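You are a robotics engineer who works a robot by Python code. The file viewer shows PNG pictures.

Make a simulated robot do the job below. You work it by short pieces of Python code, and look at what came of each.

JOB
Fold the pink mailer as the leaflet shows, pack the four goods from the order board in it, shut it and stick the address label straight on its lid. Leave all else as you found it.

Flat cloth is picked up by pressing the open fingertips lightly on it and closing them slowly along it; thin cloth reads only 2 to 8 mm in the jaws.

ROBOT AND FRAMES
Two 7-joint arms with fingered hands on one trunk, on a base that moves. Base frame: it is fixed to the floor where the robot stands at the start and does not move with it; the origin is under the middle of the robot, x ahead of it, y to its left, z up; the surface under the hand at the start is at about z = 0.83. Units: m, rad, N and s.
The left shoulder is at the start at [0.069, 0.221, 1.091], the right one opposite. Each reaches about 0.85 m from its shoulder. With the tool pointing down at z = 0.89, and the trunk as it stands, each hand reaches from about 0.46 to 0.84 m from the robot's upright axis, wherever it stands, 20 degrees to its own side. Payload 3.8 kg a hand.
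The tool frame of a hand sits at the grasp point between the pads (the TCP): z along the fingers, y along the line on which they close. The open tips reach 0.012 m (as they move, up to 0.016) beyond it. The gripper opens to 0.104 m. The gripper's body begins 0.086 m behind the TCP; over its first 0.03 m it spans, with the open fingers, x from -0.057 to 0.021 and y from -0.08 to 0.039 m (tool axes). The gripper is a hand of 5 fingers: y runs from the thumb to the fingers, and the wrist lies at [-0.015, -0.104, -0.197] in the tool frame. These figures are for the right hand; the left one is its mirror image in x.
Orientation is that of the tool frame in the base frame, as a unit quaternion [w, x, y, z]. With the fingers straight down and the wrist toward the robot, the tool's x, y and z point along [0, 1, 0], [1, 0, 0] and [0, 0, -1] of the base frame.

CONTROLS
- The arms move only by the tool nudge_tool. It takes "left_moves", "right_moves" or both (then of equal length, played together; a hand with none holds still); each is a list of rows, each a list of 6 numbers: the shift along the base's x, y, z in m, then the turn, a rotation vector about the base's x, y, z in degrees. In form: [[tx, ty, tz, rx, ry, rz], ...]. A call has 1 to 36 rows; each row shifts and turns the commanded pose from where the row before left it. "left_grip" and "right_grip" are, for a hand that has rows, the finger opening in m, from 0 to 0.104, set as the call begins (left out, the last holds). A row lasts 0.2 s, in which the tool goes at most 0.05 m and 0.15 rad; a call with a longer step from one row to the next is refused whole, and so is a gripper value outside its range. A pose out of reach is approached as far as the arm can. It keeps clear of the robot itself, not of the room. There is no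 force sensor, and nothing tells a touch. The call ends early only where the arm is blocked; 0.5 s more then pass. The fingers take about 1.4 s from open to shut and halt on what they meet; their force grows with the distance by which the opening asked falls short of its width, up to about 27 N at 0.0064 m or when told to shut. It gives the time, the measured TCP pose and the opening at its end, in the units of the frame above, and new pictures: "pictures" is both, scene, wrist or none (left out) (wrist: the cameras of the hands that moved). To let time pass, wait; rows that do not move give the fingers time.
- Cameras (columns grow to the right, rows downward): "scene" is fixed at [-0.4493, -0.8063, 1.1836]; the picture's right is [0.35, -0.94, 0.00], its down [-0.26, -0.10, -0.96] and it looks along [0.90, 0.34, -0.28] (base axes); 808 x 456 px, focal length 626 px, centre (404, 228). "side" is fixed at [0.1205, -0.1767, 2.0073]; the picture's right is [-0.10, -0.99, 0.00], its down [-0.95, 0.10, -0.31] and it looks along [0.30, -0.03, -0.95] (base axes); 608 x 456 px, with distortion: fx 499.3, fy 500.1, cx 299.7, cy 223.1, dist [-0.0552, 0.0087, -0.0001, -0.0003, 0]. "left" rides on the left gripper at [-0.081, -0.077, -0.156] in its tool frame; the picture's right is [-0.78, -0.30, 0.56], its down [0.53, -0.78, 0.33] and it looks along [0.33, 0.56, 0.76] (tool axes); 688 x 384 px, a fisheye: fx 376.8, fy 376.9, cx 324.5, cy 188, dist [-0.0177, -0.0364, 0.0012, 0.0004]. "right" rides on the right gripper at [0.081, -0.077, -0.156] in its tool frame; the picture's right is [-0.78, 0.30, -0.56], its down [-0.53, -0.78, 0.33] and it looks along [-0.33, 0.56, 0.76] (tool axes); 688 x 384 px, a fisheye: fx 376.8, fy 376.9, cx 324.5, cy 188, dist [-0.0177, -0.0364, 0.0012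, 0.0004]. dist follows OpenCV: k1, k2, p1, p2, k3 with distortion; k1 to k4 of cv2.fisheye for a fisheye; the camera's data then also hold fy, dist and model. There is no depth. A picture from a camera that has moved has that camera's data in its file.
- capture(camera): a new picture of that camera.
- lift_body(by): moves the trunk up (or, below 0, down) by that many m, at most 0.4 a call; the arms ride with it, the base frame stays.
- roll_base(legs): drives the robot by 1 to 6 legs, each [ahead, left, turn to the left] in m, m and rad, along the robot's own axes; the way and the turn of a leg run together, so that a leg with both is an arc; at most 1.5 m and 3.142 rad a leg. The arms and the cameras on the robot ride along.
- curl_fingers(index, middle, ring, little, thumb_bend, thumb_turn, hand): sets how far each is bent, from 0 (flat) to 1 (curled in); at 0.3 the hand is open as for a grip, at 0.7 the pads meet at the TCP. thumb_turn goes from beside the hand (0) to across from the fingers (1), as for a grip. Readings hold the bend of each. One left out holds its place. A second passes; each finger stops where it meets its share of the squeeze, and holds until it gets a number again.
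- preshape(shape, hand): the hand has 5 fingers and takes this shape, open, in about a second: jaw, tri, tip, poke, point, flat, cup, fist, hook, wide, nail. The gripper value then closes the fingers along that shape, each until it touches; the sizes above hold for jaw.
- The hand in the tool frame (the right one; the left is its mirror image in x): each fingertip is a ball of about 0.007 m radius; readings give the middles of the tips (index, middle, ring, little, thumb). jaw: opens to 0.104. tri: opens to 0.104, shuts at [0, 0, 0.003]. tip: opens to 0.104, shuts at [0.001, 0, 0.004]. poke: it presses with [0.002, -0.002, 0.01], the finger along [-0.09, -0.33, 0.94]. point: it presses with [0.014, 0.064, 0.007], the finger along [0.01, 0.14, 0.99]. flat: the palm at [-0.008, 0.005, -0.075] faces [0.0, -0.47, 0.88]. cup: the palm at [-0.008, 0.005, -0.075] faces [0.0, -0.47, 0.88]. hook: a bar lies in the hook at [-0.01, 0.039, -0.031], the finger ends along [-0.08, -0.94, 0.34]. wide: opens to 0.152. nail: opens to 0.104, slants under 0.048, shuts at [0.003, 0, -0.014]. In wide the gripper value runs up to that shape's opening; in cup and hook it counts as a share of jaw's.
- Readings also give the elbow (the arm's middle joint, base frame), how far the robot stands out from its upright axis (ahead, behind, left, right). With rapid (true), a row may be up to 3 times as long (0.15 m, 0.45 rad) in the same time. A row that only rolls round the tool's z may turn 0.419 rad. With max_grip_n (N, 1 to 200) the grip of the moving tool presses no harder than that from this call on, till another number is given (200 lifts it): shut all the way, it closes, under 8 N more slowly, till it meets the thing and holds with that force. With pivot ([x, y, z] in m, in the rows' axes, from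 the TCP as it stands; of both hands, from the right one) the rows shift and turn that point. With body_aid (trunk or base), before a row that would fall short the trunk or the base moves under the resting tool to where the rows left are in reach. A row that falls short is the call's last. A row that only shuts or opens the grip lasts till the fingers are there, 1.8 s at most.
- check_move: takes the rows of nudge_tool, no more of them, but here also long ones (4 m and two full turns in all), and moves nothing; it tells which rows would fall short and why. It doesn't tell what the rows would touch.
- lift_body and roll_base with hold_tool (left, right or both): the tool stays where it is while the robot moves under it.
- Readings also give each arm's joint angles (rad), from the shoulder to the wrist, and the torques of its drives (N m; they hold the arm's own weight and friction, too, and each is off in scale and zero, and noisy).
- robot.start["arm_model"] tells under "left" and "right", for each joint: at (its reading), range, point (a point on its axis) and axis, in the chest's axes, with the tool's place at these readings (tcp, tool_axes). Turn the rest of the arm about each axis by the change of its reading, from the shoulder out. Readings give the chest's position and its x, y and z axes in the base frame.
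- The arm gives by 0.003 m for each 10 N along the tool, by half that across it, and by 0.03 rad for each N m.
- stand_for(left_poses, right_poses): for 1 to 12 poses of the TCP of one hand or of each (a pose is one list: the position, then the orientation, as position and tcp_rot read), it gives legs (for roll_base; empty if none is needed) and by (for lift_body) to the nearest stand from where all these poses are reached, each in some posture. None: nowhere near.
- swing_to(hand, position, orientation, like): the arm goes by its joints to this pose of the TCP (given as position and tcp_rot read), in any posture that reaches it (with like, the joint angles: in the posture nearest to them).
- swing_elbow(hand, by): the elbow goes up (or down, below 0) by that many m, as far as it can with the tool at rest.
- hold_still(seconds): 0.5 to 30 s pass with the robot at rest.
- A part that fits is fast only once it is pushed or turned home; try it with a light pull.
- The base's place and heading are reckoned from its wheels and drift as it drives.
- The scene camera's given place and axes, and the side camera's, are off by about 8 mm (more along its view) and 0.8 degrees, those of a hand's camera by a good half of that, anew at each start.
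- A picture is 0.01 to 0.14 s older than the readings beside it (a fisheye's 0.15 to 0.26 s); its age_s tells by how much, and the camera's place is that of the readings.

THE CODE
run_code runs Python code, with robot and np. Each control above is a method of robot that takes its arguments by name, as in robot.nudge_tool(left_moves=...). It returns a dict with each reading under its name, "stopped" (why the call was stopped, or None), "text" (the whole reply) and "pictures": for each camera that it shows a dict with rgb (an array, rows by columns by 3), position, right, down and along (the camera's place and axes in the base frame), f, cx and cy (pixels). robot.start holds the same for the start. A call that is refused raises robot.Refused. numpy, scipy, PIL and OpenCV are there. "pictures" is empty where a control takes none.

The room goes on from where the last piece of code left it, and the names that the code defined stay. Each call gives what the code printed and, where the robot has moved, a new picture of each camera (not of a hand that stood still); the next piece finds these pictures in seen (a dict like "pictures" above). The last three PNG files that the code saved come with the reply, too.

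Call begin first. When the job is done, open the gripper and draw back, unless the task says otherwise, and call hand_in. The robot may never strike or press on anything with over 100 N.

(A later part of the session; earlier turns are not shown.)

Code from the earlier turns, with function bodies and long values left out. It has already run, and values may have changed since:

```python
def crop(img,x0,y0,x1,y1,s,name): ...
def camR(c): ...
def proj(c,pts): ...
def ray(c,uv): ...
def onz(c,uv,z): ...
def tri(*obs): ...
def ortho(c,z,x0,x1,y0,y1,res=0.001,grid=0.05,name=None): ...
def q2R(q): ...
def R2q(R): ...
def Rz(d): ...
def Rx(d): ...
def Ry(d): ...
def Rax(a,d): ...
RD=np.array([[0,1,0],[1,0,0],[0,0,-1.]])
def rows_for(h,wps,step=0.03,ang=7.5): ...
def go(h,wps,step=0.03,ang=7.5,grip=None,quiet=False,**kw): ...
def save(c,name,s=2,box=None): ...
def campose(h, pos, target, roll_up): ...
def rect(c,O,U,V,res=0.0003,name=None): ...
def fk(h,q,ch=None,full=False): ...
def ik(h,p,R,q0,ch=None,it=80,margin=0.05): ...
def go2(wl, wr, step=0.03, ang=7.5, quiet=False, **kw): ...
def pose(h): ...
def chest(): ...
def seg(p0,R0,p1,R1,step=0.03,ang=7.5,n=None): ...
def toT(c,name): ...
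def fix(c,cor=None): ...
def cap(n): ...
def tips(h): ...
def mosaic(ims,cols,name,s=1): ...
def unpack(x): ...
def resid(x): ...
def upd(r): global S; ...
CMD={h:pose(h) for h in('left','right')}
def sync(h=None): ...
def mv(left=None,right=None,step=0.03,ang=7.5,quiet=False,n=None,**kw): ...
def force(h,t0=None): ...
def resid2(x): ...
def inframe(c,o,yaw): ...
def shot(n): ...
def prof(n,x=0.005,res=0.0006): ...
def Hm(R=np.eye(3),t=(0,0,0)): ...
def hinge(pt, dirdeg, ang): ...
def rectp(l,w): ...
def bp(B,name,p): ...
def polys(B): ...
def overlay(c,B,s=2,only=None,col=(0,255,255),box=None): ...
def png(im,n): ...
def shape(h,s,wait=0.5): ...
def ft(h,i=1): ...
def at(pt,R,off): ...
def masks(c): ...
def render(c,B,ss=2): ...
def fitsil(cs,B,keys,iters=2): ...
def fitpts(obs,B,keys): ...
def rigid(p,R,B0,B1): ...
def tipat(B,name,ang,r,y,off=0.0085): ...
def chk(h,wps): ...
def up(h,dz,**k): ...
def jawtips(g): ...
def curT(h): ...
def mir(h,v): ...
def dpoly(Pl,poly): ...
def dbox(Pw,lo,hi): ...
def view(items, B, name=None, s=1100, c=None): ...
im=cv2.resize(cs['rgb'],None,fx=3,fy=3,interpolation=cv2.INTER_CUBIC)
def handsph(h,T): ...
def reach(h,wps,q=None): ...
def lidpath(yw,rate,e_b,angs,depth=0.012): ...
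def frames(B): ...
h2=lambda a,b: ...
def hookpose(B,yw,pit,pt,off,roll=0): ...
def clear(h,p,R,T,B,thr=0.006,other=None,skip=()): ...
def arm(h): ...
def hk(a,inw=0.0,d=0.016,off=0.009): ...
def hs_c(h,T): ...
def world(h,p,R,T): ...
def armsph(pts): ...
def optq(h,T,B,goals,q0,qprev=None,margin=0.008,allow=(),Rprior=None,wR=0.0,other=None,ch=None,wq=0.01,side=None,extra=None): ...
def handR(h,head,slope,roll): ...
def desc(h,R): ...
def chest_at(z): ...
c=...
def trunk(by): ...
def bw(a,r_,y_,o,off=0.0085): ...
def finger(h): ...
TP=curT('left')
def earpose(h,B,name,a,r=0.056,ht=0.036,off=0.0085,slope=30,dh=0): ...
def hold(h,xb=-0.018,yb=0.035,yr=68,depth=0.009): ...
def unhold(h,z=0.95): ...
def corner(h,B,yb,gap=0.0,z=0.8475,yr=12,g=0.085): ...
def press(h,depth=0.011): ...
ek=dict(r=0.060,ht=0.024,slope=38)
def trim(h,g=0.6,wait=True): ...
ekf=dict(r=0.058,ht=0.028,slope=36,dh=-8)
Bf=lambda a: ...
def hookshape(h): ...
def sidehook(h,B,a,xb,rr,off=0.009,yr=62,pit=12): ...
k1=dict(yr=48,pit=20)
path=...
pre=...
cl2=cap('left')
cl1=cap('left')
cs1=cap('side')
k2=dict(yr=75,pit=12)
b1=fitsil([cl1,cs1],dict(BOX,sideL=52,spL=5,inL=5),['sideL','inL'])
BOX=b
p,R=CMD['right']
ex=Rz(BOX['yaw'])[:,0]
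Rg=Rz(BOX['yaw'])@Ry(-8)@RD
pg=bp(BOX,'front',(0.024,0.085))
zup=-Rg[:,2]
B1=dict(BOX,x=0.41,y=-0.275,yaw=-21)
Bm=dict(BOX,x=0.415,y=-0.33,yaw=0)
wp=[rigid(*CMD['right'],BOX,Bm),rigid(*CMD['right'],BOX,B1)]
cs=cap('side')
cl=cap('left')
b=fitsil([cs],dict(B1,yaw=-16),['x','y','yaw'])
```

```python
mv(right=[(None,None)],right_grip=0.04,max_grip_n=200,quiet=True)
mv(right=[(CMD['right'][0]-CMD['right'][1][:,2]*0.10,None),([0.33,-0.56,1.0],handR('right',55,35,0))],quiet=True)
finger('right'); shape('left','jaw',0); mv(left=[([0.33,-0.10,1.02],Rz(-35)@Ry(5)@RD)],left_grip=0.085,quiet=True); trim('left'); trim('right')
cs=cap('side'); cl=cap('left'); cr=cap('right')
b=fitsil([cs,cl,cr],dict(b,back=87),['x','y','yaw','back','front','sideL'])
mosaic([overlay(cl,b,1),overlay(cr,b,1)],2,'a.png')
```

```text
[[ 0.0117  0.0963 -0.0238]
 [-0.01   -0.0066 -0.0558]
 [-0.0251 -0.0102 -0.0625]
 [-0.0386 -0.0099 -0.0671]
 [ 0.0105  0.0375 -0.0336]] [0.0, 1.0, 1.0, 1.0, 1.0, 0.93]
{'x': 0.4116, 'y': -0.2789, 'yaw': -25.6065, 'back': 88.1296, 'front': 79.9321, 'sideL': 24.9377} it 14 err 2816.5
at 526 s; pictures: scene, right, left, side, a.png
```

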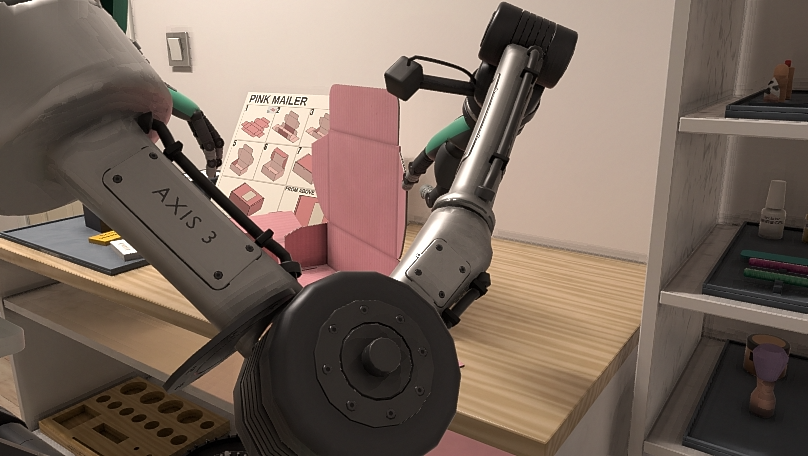

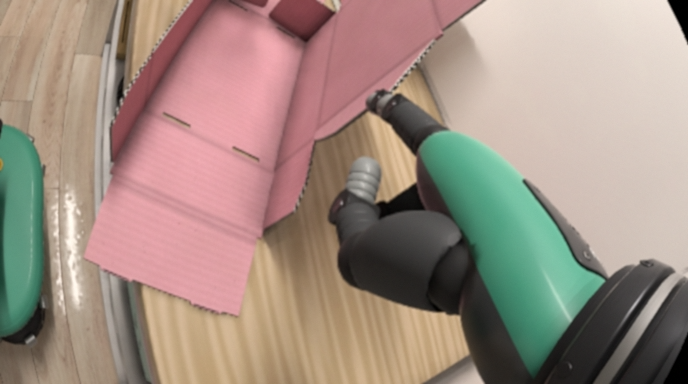

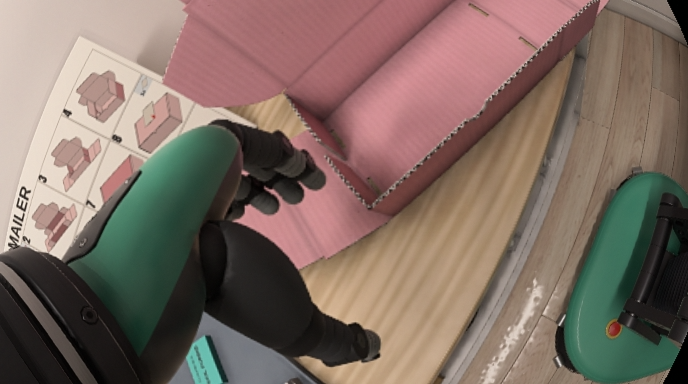

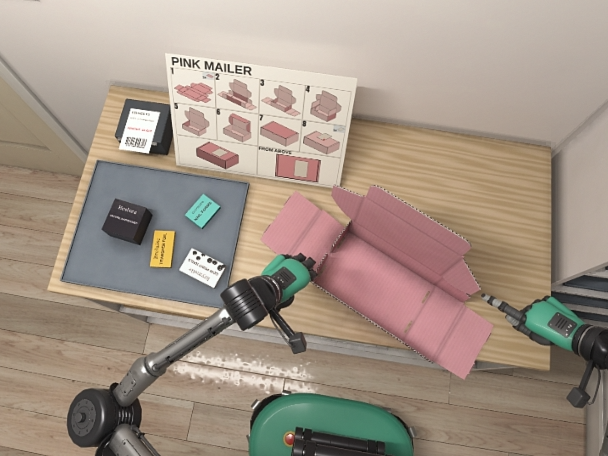

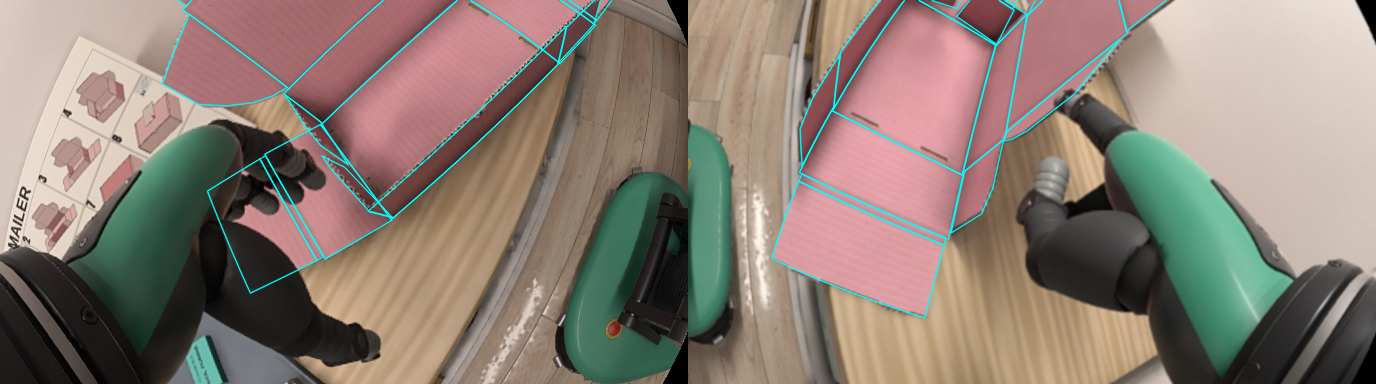

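```python
BOX=b
w1=corner('left',BOX,0.042,gap=0.028,yr=8,z=0.95); w=corner('left',BOX,0.042,gap=0.012,yr=8,z=0.852)
print(clear('left',*w1,jawtips(0.085),BOX,thr=0.008),clear('left',*w,jawtips(0.085),BOX,thr=0.006,skip=('floor','table')))
mv(left=[(w1[0]+[-0.03,0.05,0.03],w1[1]),w1]); trim('left',0.6); mv(left=[w],step=0.02); t0l=press('left')
ey=Rz(BOX['yaw'])[:,1]
w0=earpose('right',BOX,'eBR',0,off=0.03,**ek)
pre=[(w0[0]-ey*0.05+[0,0,0.06],w0[1]),w0]
pathB=[earpose('right',BOX,'eBR',a,**ek) for a in(0,12,24,36,50,65,80,95,108,119,129)]
w0f=earpose('right',BOX,'eFR',0,off=0.03,**ekf)
pathF=[earpose('right',Bf(a),'eFR',a,**ekf) for a in(0,12,24,36,50,65,80,95,108,120,131)]
oth=('left',*pose('left'),curT('left'))
for w,a in((pre[0],0),(w0,0),(pathB[5],65),(pathB[-1],129)): print(clear('right',*w,TP,dict(BOX,eBR=a),thr=0.008,other=oth))
chk('right',pre+pathB+[pathB[4],(pathB[4][0]-ey*0.07,None),(w0f[0]-ey*0.06+[0,0,0.01],w0f[1]),w0f]+pathF)
```

```text
{} {'middle/back': -1, 'ring/back': 2, 'middle/lid': 3}
left [ 0.3916 -0.3036  0.9546] err mm [ 1.7 -2.9  1.1] ang 0.5 gap 0.0851
left [ 0.4056 -0.3081  0.8543] err mm [ 1.3 -0.5 -1.2] ang 0.18 gap 0.0851
hold force [ 2.4 -0.2 15.4] [0.8398 0.8403 0.8445 0.8581 0.8392]
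{}
{'wrist/shelf': -7}
{'index/eBR': 8, 'index_tip/eBR': 0}
{'index/eBR': 7, 'index_tip/eBR': 0}
['every row is in reach']
at 532 s; pictures: scene, left, side
```

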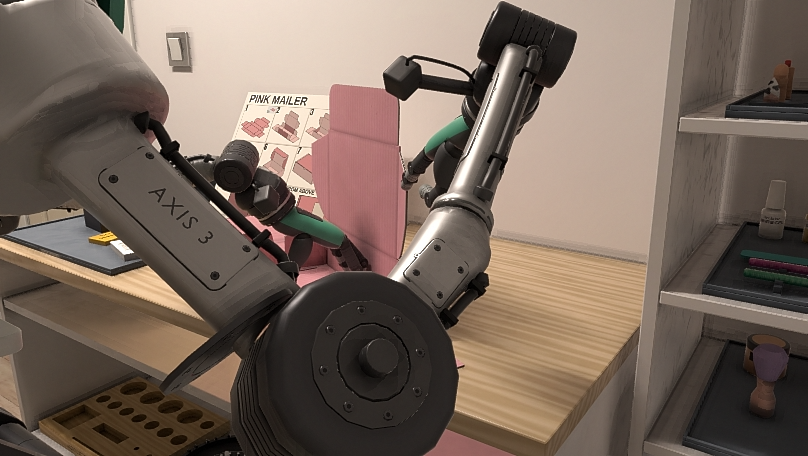

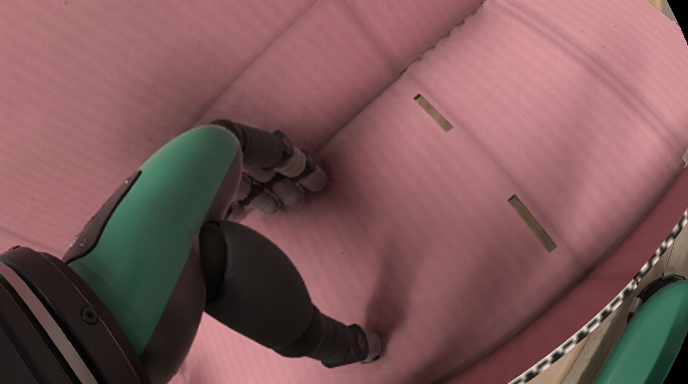

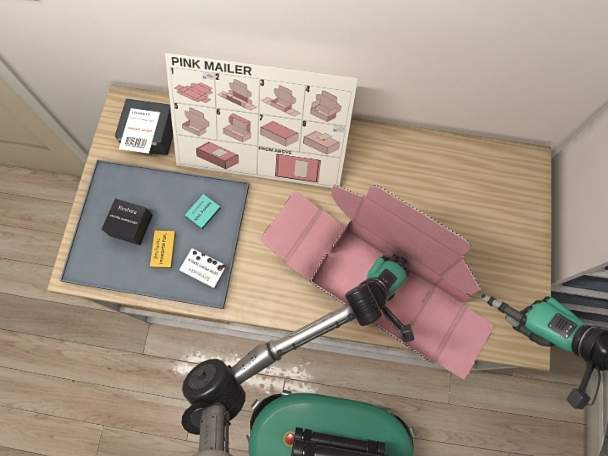

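```python
def ekb(a): return dict(r=0.060,ht=0.024,slope=np.interp(a,[0,50],[48,38]),dh=np.interp(a,[0,45],[14,0]))
w0=earpose('right',BOX,'eBR',0,off=0.024,**ekb(0))
pre=[(w0[0]-ey*0.035+[-0.01,0,0.02],w0[1]),w0]
pathB=[earpose('right',BOX,'eBR',a,**ekb(a)) for a in(0,12,24,36,50,65,80,95,108,119,129)]
cur=CMD['right']; mid=((cur[0]+pre[0][0])/2,pre[0][1])
for w,a in((mid,0),(pre[0],0),(w0,0),(pathB[0],0),(pathB[2],24)): print(clear('right',*w,TP,dict(BOX,eBR=a),thr=0.03,other=oth,skip=('table','sideR','spR','inR')))
```

```text
{}
{'index/eBR': 22, 'index_tip/eBR': 18}
{'index/eBR': 14, 'index_tip/eBR': 15}
{'index/eBR': -2, 'index_tip/eBR': 0}
{'index/eBR': 3, 'index_tip/eBR': 0}
at 532 s; pictures: none, as the robot has not moved
```

```python
import inspect
print(BOX)
print('L',pose('left')[0],'R',pose('right')[0])
print([ (np.round(p,3)) for p,R in pre])
print(len(pathB),len(pathF))
```

```text
{'x': 0.4116188880259898, 'y': -0.27886406431849065, 'yaw': -25.606519381008066, 'front': 79.93210722541467, 'back': 88.12960727507182, 'lid': 0.7, 'tuck': 0, 'wingL': 0, 'wingR': 20.754286545049823, 'eFL': 85, 'eFR': 0, 'eBL': 87, 'eBR': 0, 'sideL': 24.937688981735974, 'sideR': 0, 'spL': 0, 'spR': 0, 'inL': -0.06182111922383876, 'inR': 0, 'tilt': 0}
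L [ 0.4054 -0.3107  0.8428] R [ 0.3291 -0.562   0.9996]
[array([ 0.361, -0.614,  0.864]), array([ 0.387, -0.582,  0.844])]
11 11
at 532 s; pictures: none, as the robot has not moved
```

```python
for p,R in pre+pathB: print(np.round(p,3), np.round(R[:,2],2), np.round(R[:,1],2))
print()
print(np.round(w0f[0],3))
for p,R in pathF: print(np.round(p,3), np.round(R[:,2],2), np.round(R[:,1],2))
print([ekb(a) for a in (0,50,90,129)])
print([ekf(a) for a in (0,50,90,129)])
c=cap('side'); im=overlay(c,BOX,2); save(im,'a.png') if im is not None else None
```

```text
[ 0.361 -0.614  0.864] [-0.07 -0.13 -0.99] [ 0.49  0.86 -0.15]
[ 0.387 -0.582  0.844] [-0.07 -0.13 -0.99] [ 0.49  0.86 -0.15]
[ 0.373 -0.576  0.844] [-0.07 -0.13 -0.99] [ 0.49  0.86 -0.15]
[ 0.366 -0.572  0.84 ] [-0.05 -0.09 -0.99] [ 0.45  0.89 -0.1 ]
[ 0.36  -0.565  0.837] [-0.03 -0.06 -1.  ] [ 0.41  0.91 -0.06]
[ 0.357 -0.557  0.833] [-0.01 -0.02 -1.  ] [ 0.36  0.93 -0.02]
[ 0.353 -0.543  0.828] [ 0.01  0.03 -1.  ] [0.34 0.94 0.03]
[ 0.346 -0.527  0.829] [ 0.01  0.03 -1.  ] [0.37 0.93 0.03]
[ 0.342 -0.51   0.829] [ 0.01  0.03 -1.  ] [0.41 0.91 0.03]
[ 0.342 -0.494  0.829] [ 0.01  0.03 -1.  ] [0.44 0.9  0.03]
[ 0.346 -0.481  0.829] [ 0.01  0.03 -1.  ] [0.47 0.88 0.03]
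[ 0.352 -0.471  0.829] [ 0.01  0.03 -1.  ] [0.49 0.87 0.03]
[ 0.358 -0.464  0.829] [ 0.01  0.02 -1.  ] [0.51 0.86 0.03]

[ 0.197 -0.484  0.822]
[ 0.216 -0.493  0.826] [ 0.03  0.06 -1.  ] [0.46 0.88 0.06]
[ 0.229 -0.5    0.828] [ 0.03  0.06 -1.  ] [0.45 0.89 0.06]
[ 0.243 -0.504  0.829] [ 0.03  0.06 -1.  ] [0.43 0.9  0.06]
[ 0.257 -0.505  0.83 ] [ 0.03  0.06 -1.  ] [0.42 0.91 0.06]
[ 0.273 -0.504  0.831] [ 0.03  0.06 -1.  ] [0.4  0.92 0.06]
[ 0.29  -0.499  0.832] [ 0.02  0.06 -1.  ] [0.37 0.93 0.06]
[ 0.306 -0.49   0.832] [ 0.02  0.06 -1.  ] [0.33 0.94 0.06]
[ 0.319 -0.478  0.833] [ 0.02  0.06 -1.  ] [0.29 0.95 0.06]
[ 0.327 -0.466  0.834] [ 0.02  0.06 -1.  ] [0.26 0.96 0.06]
[ 0.331 -0.455  0.834] [ 0.02  0.06 -1.  ] [0.24 0.97 0.06]
[ 0.333 -0.443  0.834] [ 0.01  0.06 -1.  ] [0.22 0.97 0.06]
[{'r': 0.06, 'ht': 0.024, 'slope': np.float64(48.0), 'dh': np.float64(14.0)}, {'r': 0.06, 'ht': 0.024, 'slope': np.float64(38.0), 'dh': np.float64(0.0)}, {'r': 0.06, 'ht': 0.024, 'slope': np.float64(38.0), 'dh': np.float64(0.0)}, {'r': 0.06, 'ht': 0.024, 'slope': np.float64(38.0), 'dh': np.float64(0.0)}]
Traceback (most recent call last):
  File "code87", line 6, in <module>
    print([ekf(a) for a in (0,50,90,129)])
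           ~~~^^^
TypeError: 'dict' object is not callable
at 532 s; pictures: none, as the robot has not moved
```

```python
print(ekf, TP)
c=cap('side'); im=overlay(c,BOX,2); print(type(im)); 
save(im,'a.png')
c=cap('scene'); save(overlay(c,BOX,2),'b.png')
print([round(clear('right',p,R,TP,dict(BOX,eBR=0),skip=('eBR',))[0],4) if False else 0 for p,R in pre])
```

```text
{'r': 0.058, 'ht': 0.028, 'slope': 36, 'dh': -8} [[ 0.0119  0.0982 -0.0256]
 [-0.0085 -0.0073 -0.0579]
 [-0.0249 -0.0094 -0.0633]
 [-0.0393 -0.0107 -0.0672]
 [ 0.0104  0.0361 -0.0338]]
<class 'numpy.ndarray'>
[0, 0]
at 532 s; pictures: none, as the robot has not moved
```

View a.png

```text
The path a.png is not an absolute path, it should start with `/`. Maybe you meant /a.png?
```

View /workdir/runs/start0/a.png

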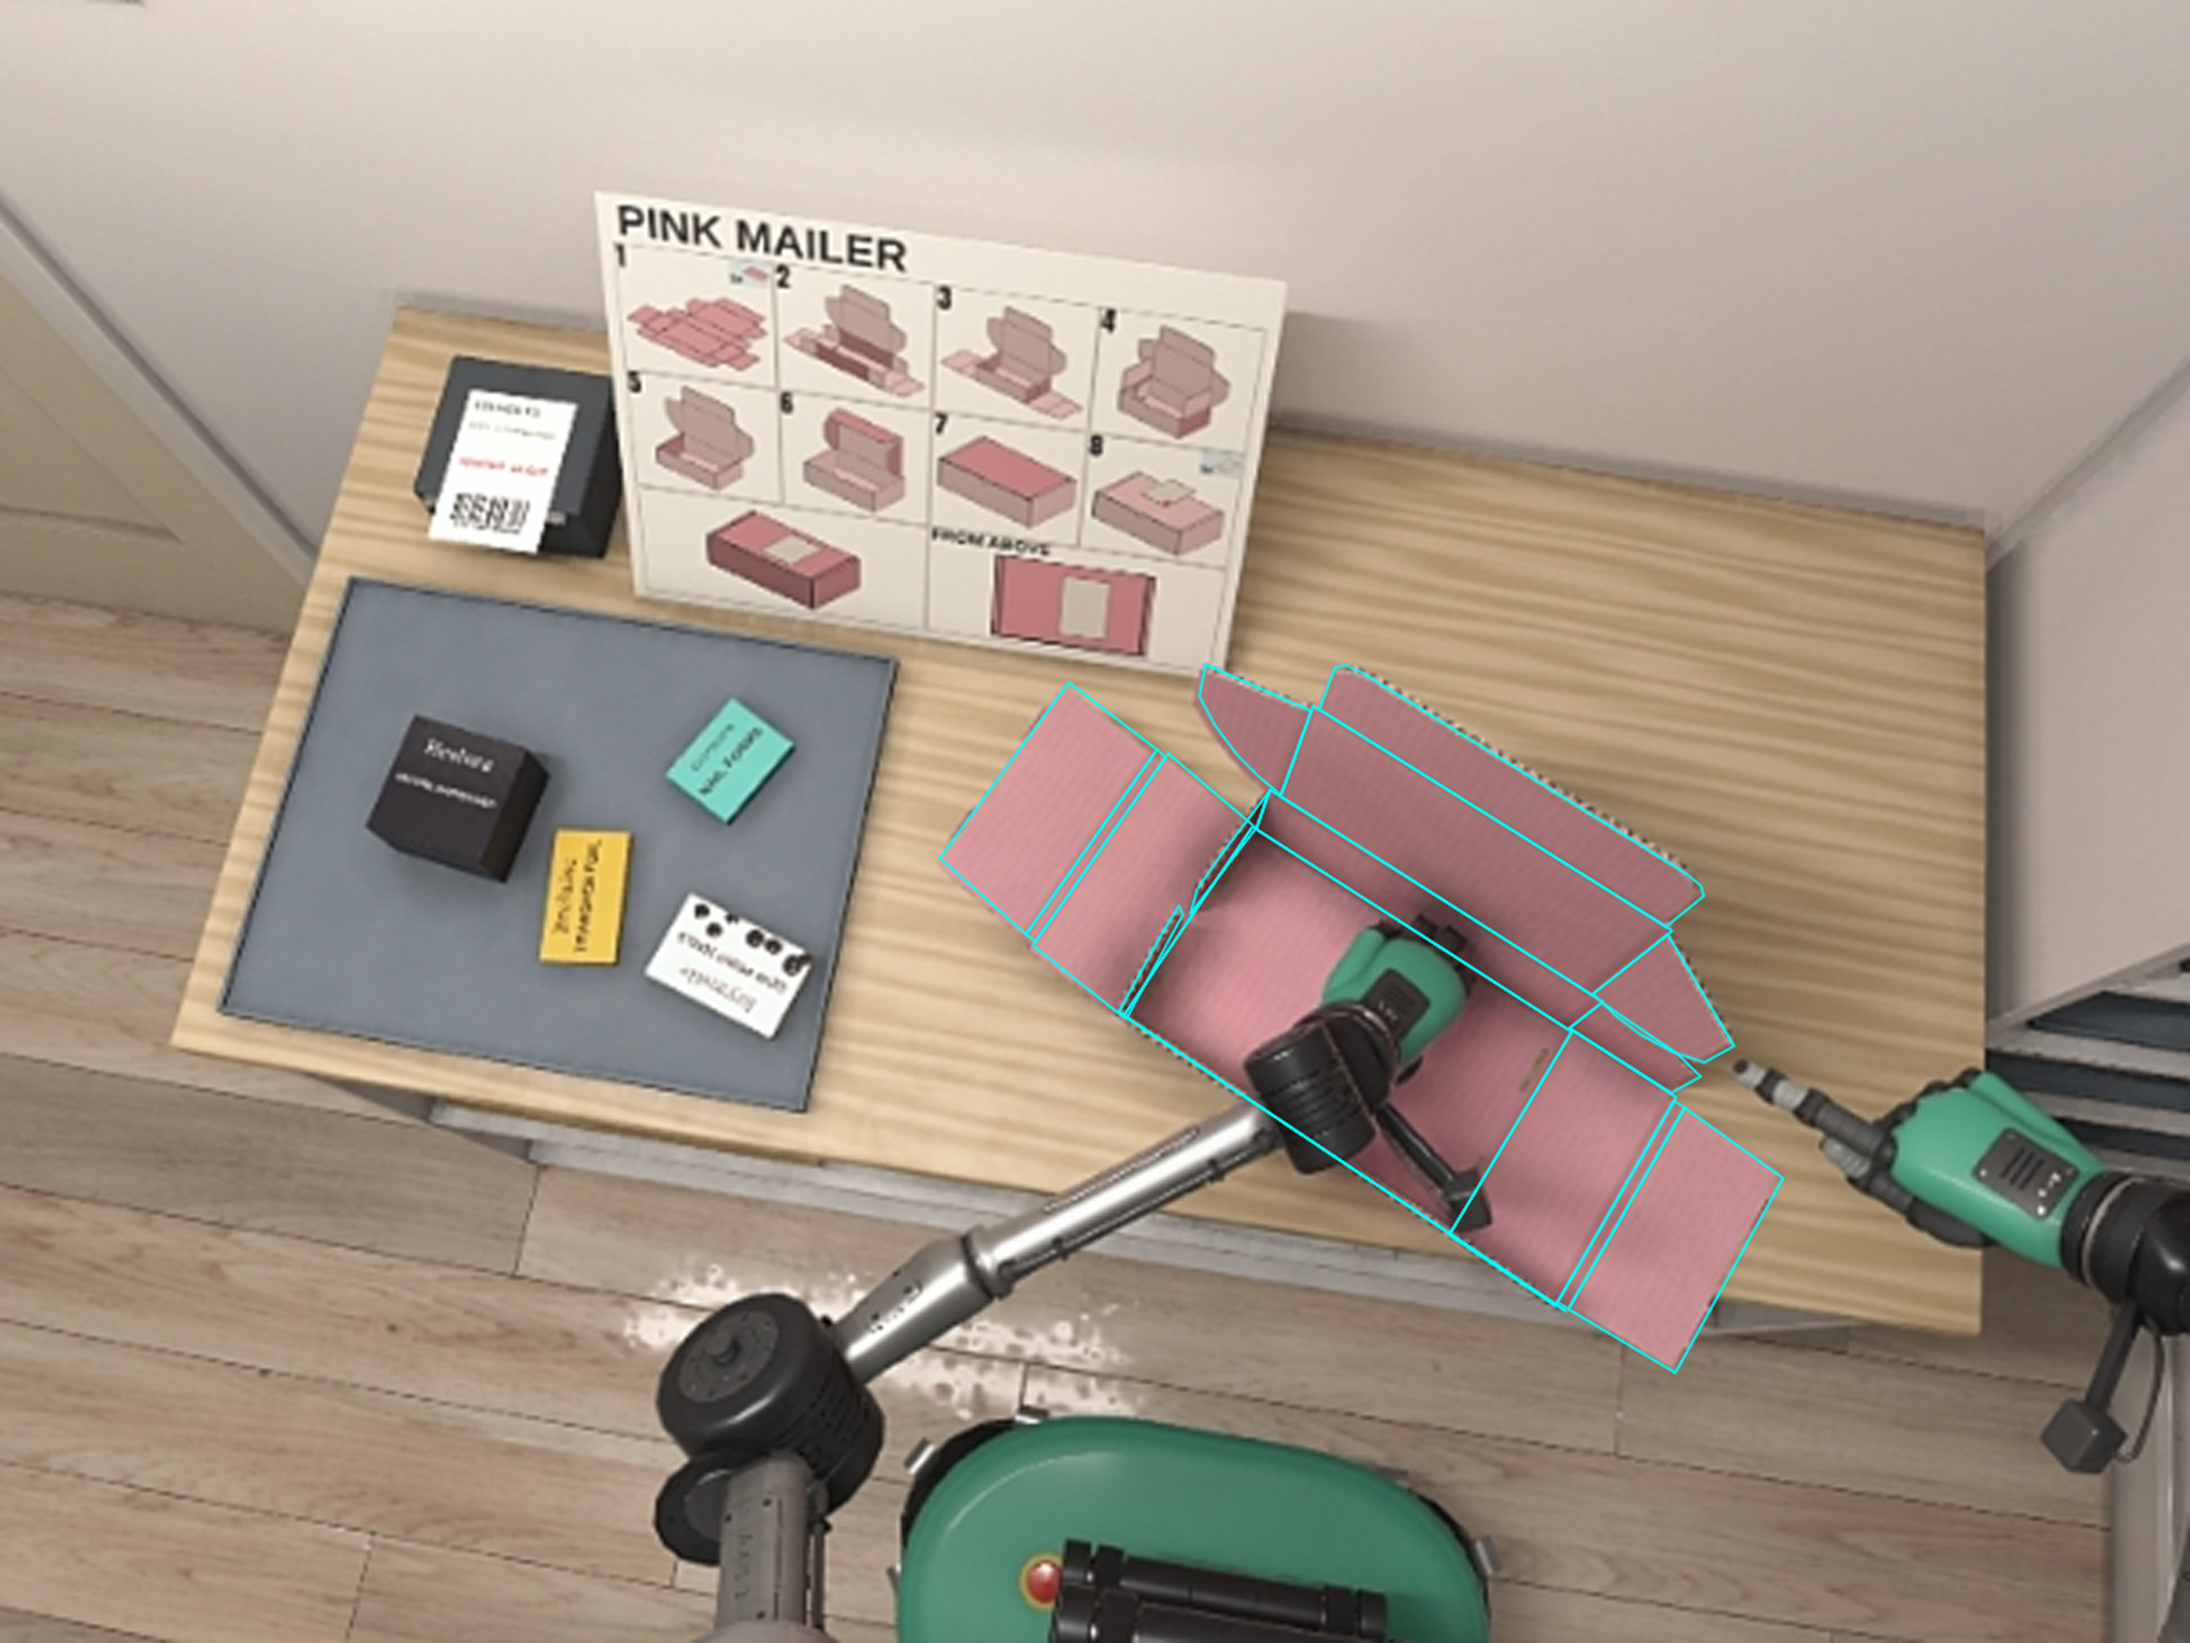

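```python
import os
import time
for f in os.listdir('.'): print(f, time.time()-os.path.getmtime(f))
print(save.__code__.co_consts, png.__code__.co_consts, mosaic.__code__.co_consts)
print(os.listdir('pics')[-5:])
```

```text
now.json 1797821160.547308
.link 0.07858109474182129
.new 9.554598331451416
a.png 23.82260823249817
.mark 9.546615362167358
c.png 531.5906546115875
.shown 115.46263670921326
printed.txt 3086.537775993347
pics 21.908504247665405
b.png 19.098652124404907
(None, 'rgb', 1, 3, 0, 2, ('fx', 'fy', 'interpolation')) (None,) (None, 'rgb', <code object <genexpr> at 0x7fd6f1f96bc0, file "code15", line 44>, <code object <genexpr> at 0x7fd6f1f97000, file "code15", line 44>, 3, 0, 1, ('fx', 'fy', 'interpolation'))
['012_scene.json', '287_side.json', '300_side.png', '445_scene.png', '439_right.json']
at 532 s; pictures: none, as the robot has not moved
```

```python
mv(right=[pre[0]],step=0.03,quiet=True)
trim('right')
mv(right=[pre[1]],step=0.012,quiet=True)
print(pose('right')[0]-pre[1][0], ft('right',0))
mv(right=pathB[:5],step=0.007,quiet=True)
print(pose('right')[0]-pathB[4][0], force('left',t0l))
c=cap('side'); save(overlay(c,dict(BOX,eBR=50),1),'a.png',s=2,box=None)
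```

```text
[-0.0004  0.0022  0.0023] [ 0.0117  0.0963 -0.0238]
[-0.0019 -0.0008  0.0002] [-2.2833  4.3019 19.1041]
at 539 s; pictures: scene, right, side, a.png
```

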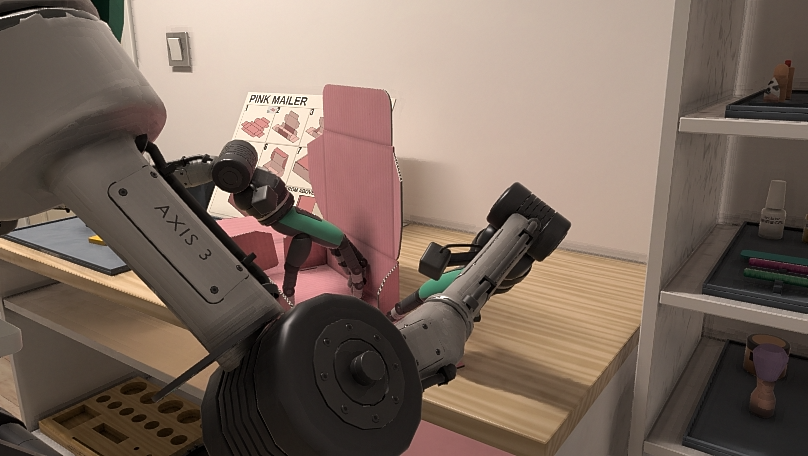

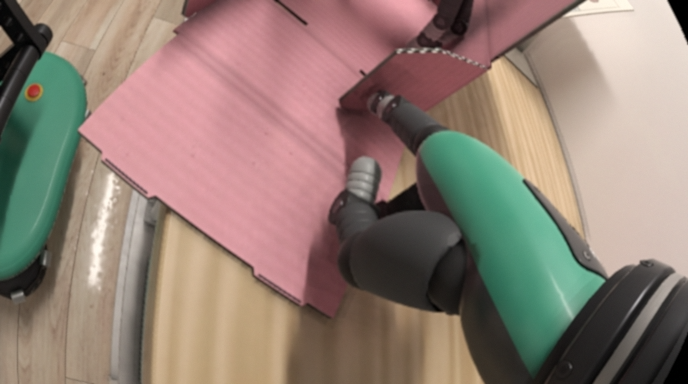

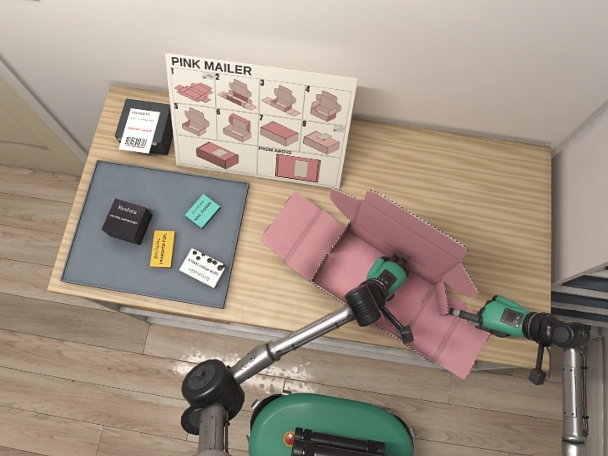

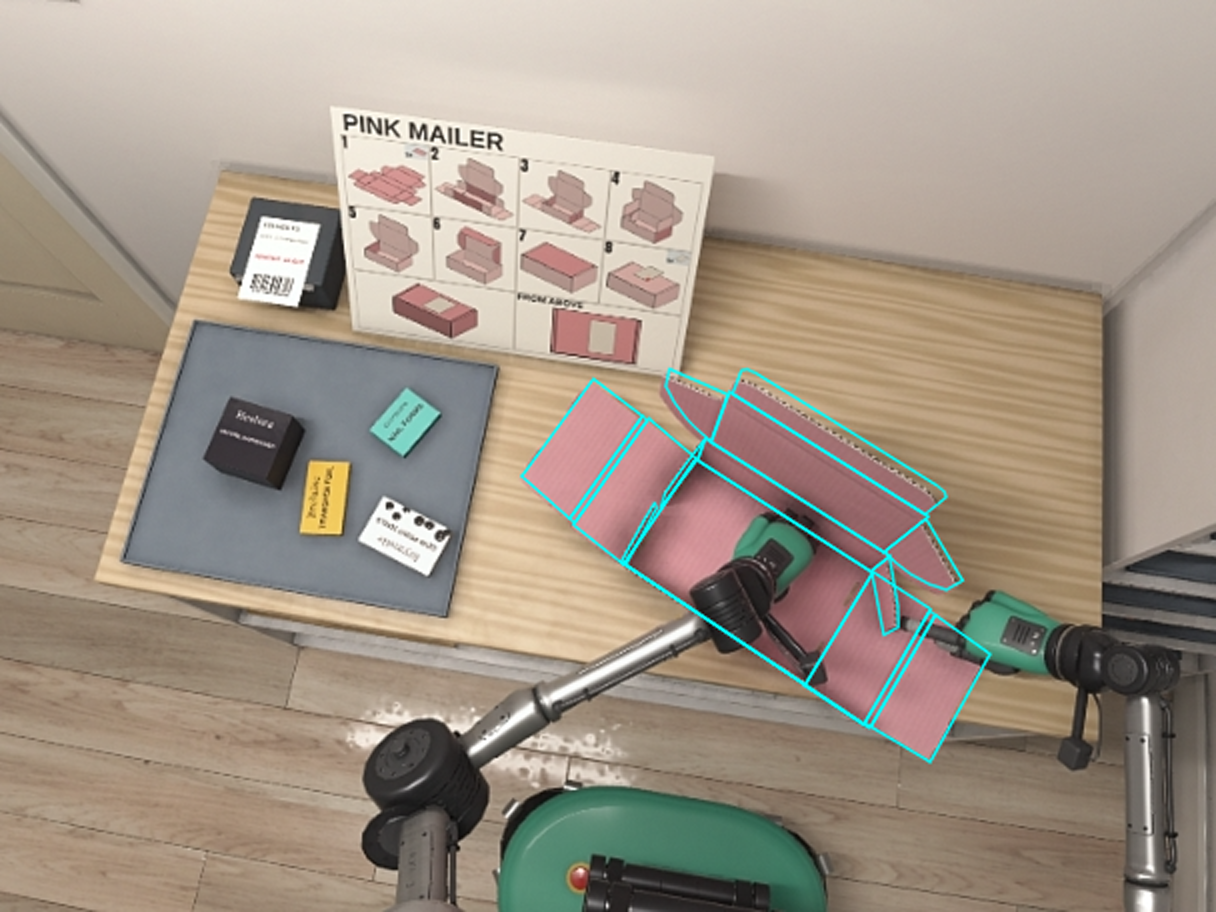

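```python
mv(right=pathB[5:],step=0.007,quiet=True)
print(pose('right')[0]-pathB[-1][0], force('left',t0l))
c1=cap('side'); cr=cap('right')
back=[earpose('right',BOX,'eBR',a,**ekb(a)) for a in (110,90,70,55)]
print(np.round(back[0][0],3))
mv(right=back,step=0.012,quiet=True)
c=cap('side'); 
mosaic([overlay(c1,dict(BOX,eBR=129),3,box=(280,170,520,390)),overlay(c,dict(BOX,eBR=89),3,box=(280,170,520,390))],2,'a.png')
```

```text
[0.0005 0.0007 0.0004] [-3.2606  4.5534 19.2988]
[ 0.347 -0.479  0.829]
at 545 s; pictures: scene, right, side, a.png
```

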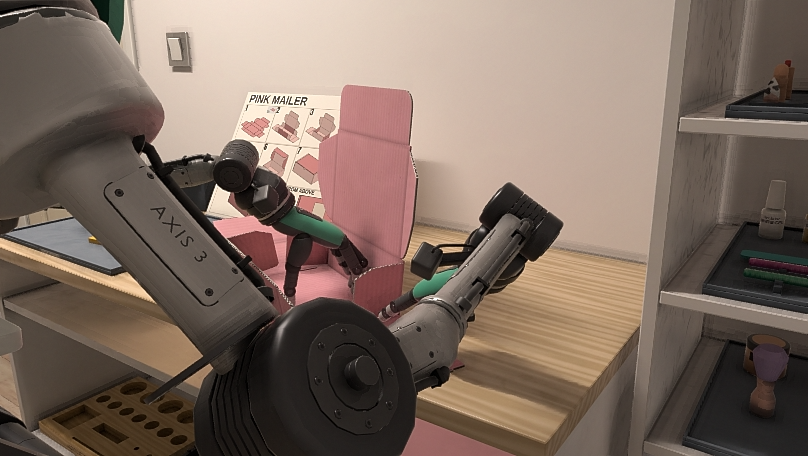

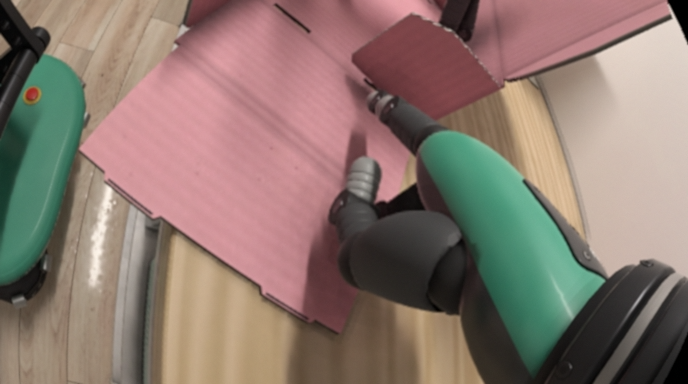

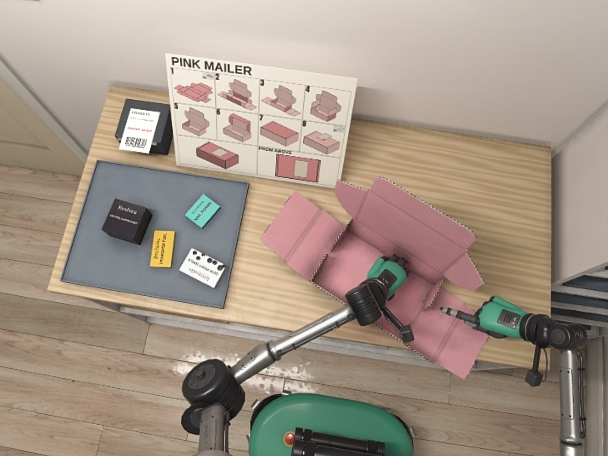

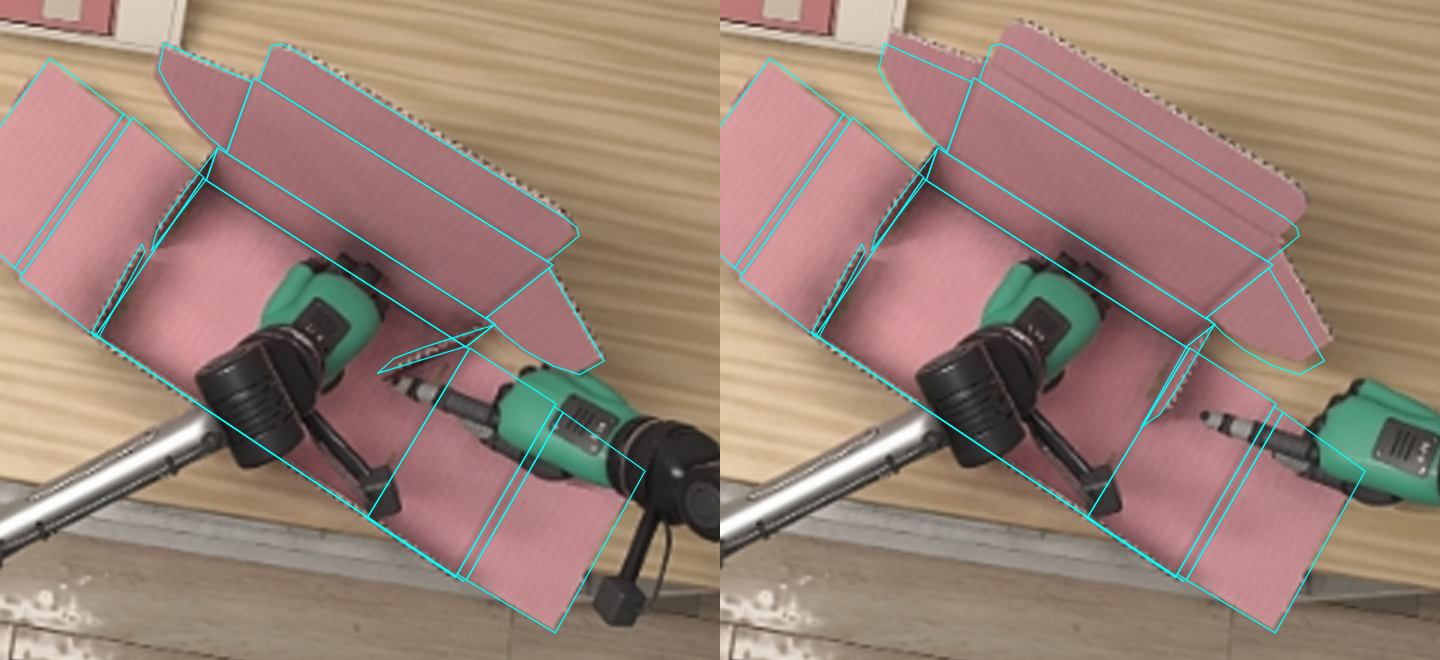

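```python
BOX.update(eBR=87,back=83.5)
ex=Rz(BOX['yaw'])[:,0]; ey=Rz(BOX['yaw'])[:,1]
print(ex,ey)
p,R=CMD['right']
wps=[(p-ey*0.07+[0,0,0.01],R),(w0f[0]-ey*0.06+[0,0,0.01],w0f[1]),w0f]
print(chk('right',wps))
for p,R in wps: print(np.round(p,3), clear('right',p,R,TP,BOX))
```

```text
[ 0.9018 -0.4322 -0.    ] [0.4322 0.9018 0.    ]
['every row is in reach']
True
[ 0.32  -0.601  0.839] {}
[ 0.171 -0.538  0.832] {}
[ 0.197 -0.484  0.822] {}
at 545 s; pictures: scene, side
```

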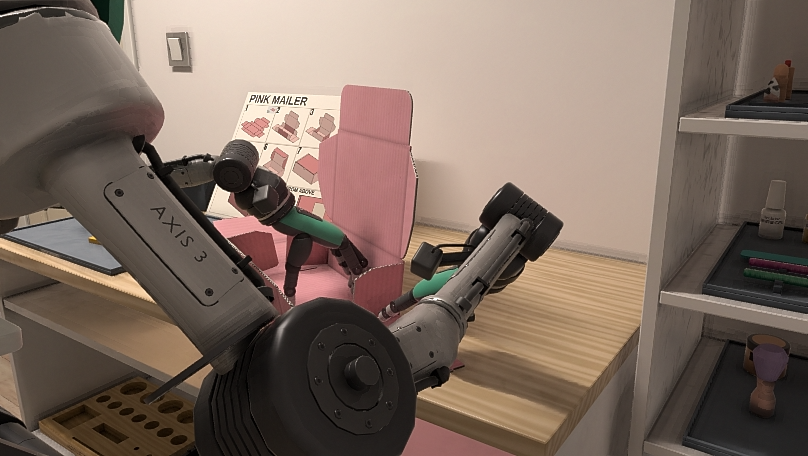

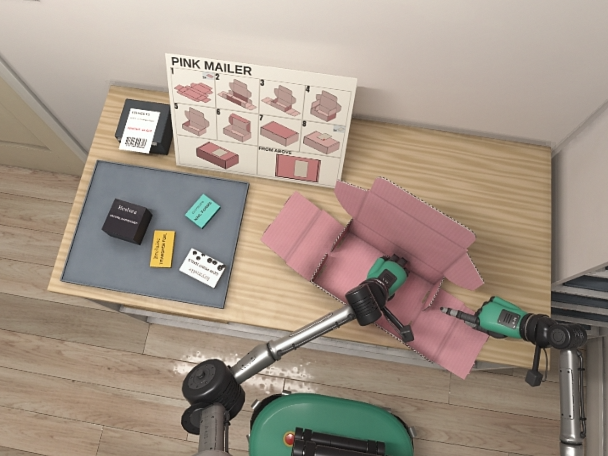

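```python
from scipy.spatial.transform import Rotation as Rot, Slerp
def interp(a,b,n):
    s=Slerp([0,1],Rot.from_matrix([a[1],b[1]]))
    return [(a[0]+(b[0]-a[0])*t, s([t]).as_matrix()[0]) for t in np.linspace(0,1,n+1)[1:]]
print([clear('right',p,R,TP,BOX) for p,R in interp(wps[0],wps[1],8)])
mv(right=wps[:2],step=0.03,quiet=True)
trim('right')
mv(right=wps[2:],step=0.015,quiet=True)
print(pose('right')[0]-w0f[0])
c=cap('right'); save(overlay(c,BOX,2),'a.png',s=1)
```

```text
[{}, {}, {}, {}, {}, {}, {}, {}]
[-0.0002  0.0027 -0.0011]
at 549 s; pictures: scene, right, left, side, a.png
```

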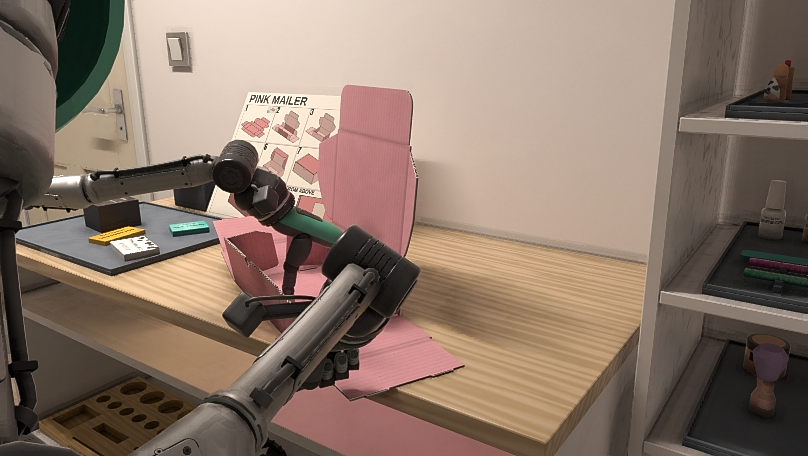

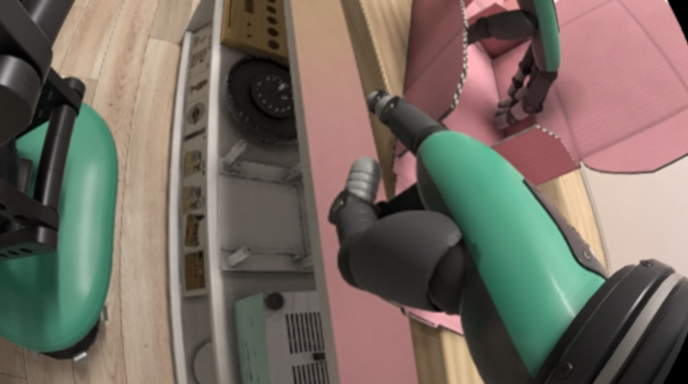

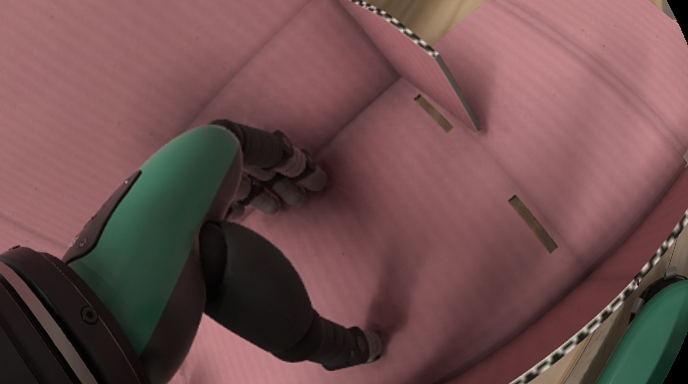

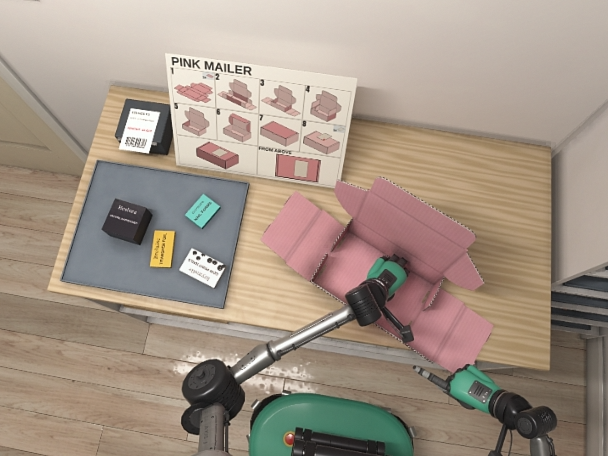

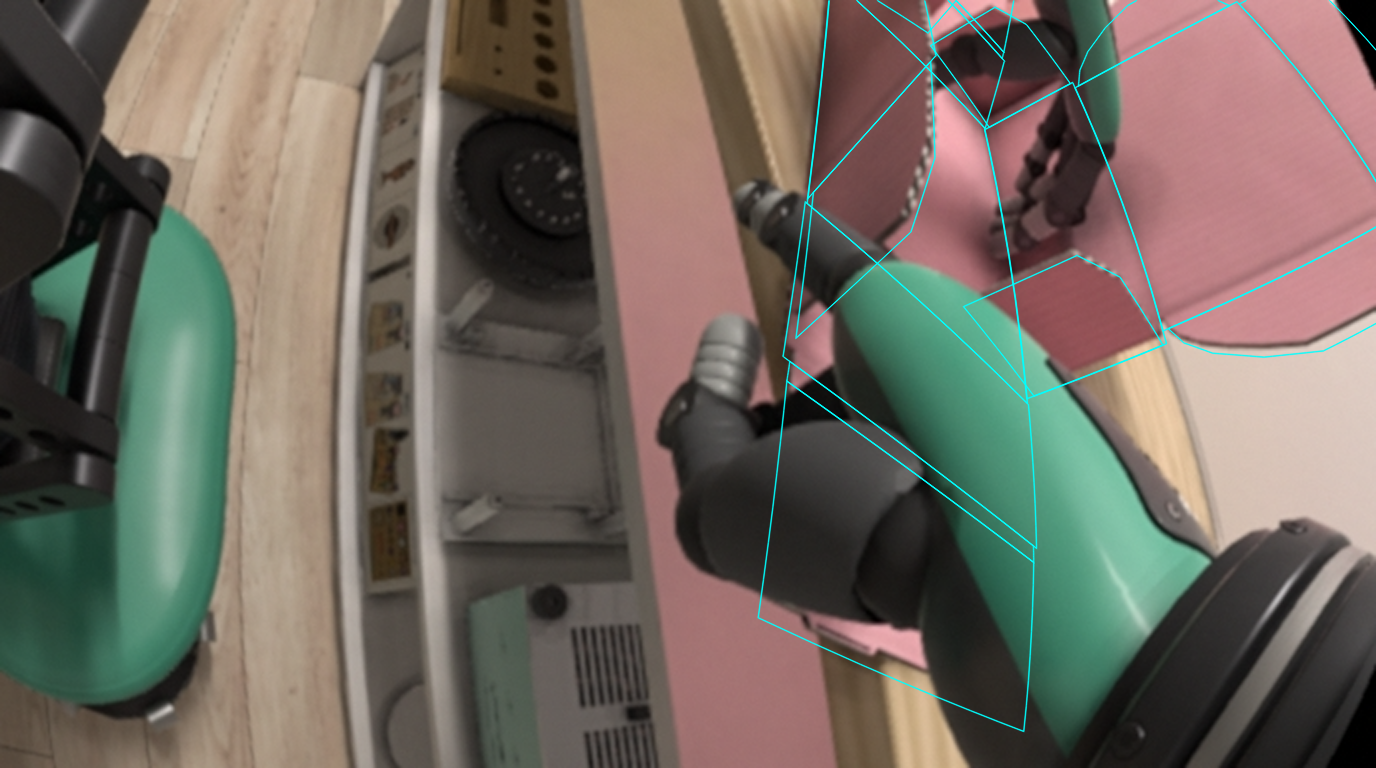

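```python
mv(right=pathF[:6],step=0.007,quiet=True)
print(pose('right')[0]-pathF[5][0], force('left',t0l))
c1=cap('side'); c2=cap('left')
print(Bf(65))
mosaic([overlay(c1,dict(Bf(65),eFR=65,eBR=87,back=83.5),3,box=(280,170,520,390))],1,'a.png')
```

```text
[ 0.0006  0.0031 -0.0006] [ 0.0135  0.8882 17.7153]
{'x': 0.4116188880259898, 'y': -0.27886406431849065, 'yaw': -25.606519381008066, 'front': np.float64(84.7), 'back': 83.5, 'lid': 0.7, 'tuck': 0, 'wingL': 0, 'wingR': 20.754286545049823, 'eFL': 85, 'eFR': 0, 'eBL': 87, 'eBR': 87, 'sideL': 24.937688981735974, 'sideR': 0, 'spL': 0, 'spR': 0, 'inL': -0.06182111922383876, 'inR': 0, 'tilt': 0}
at 553 s; pictures: scene, right, left, side, a.png
```

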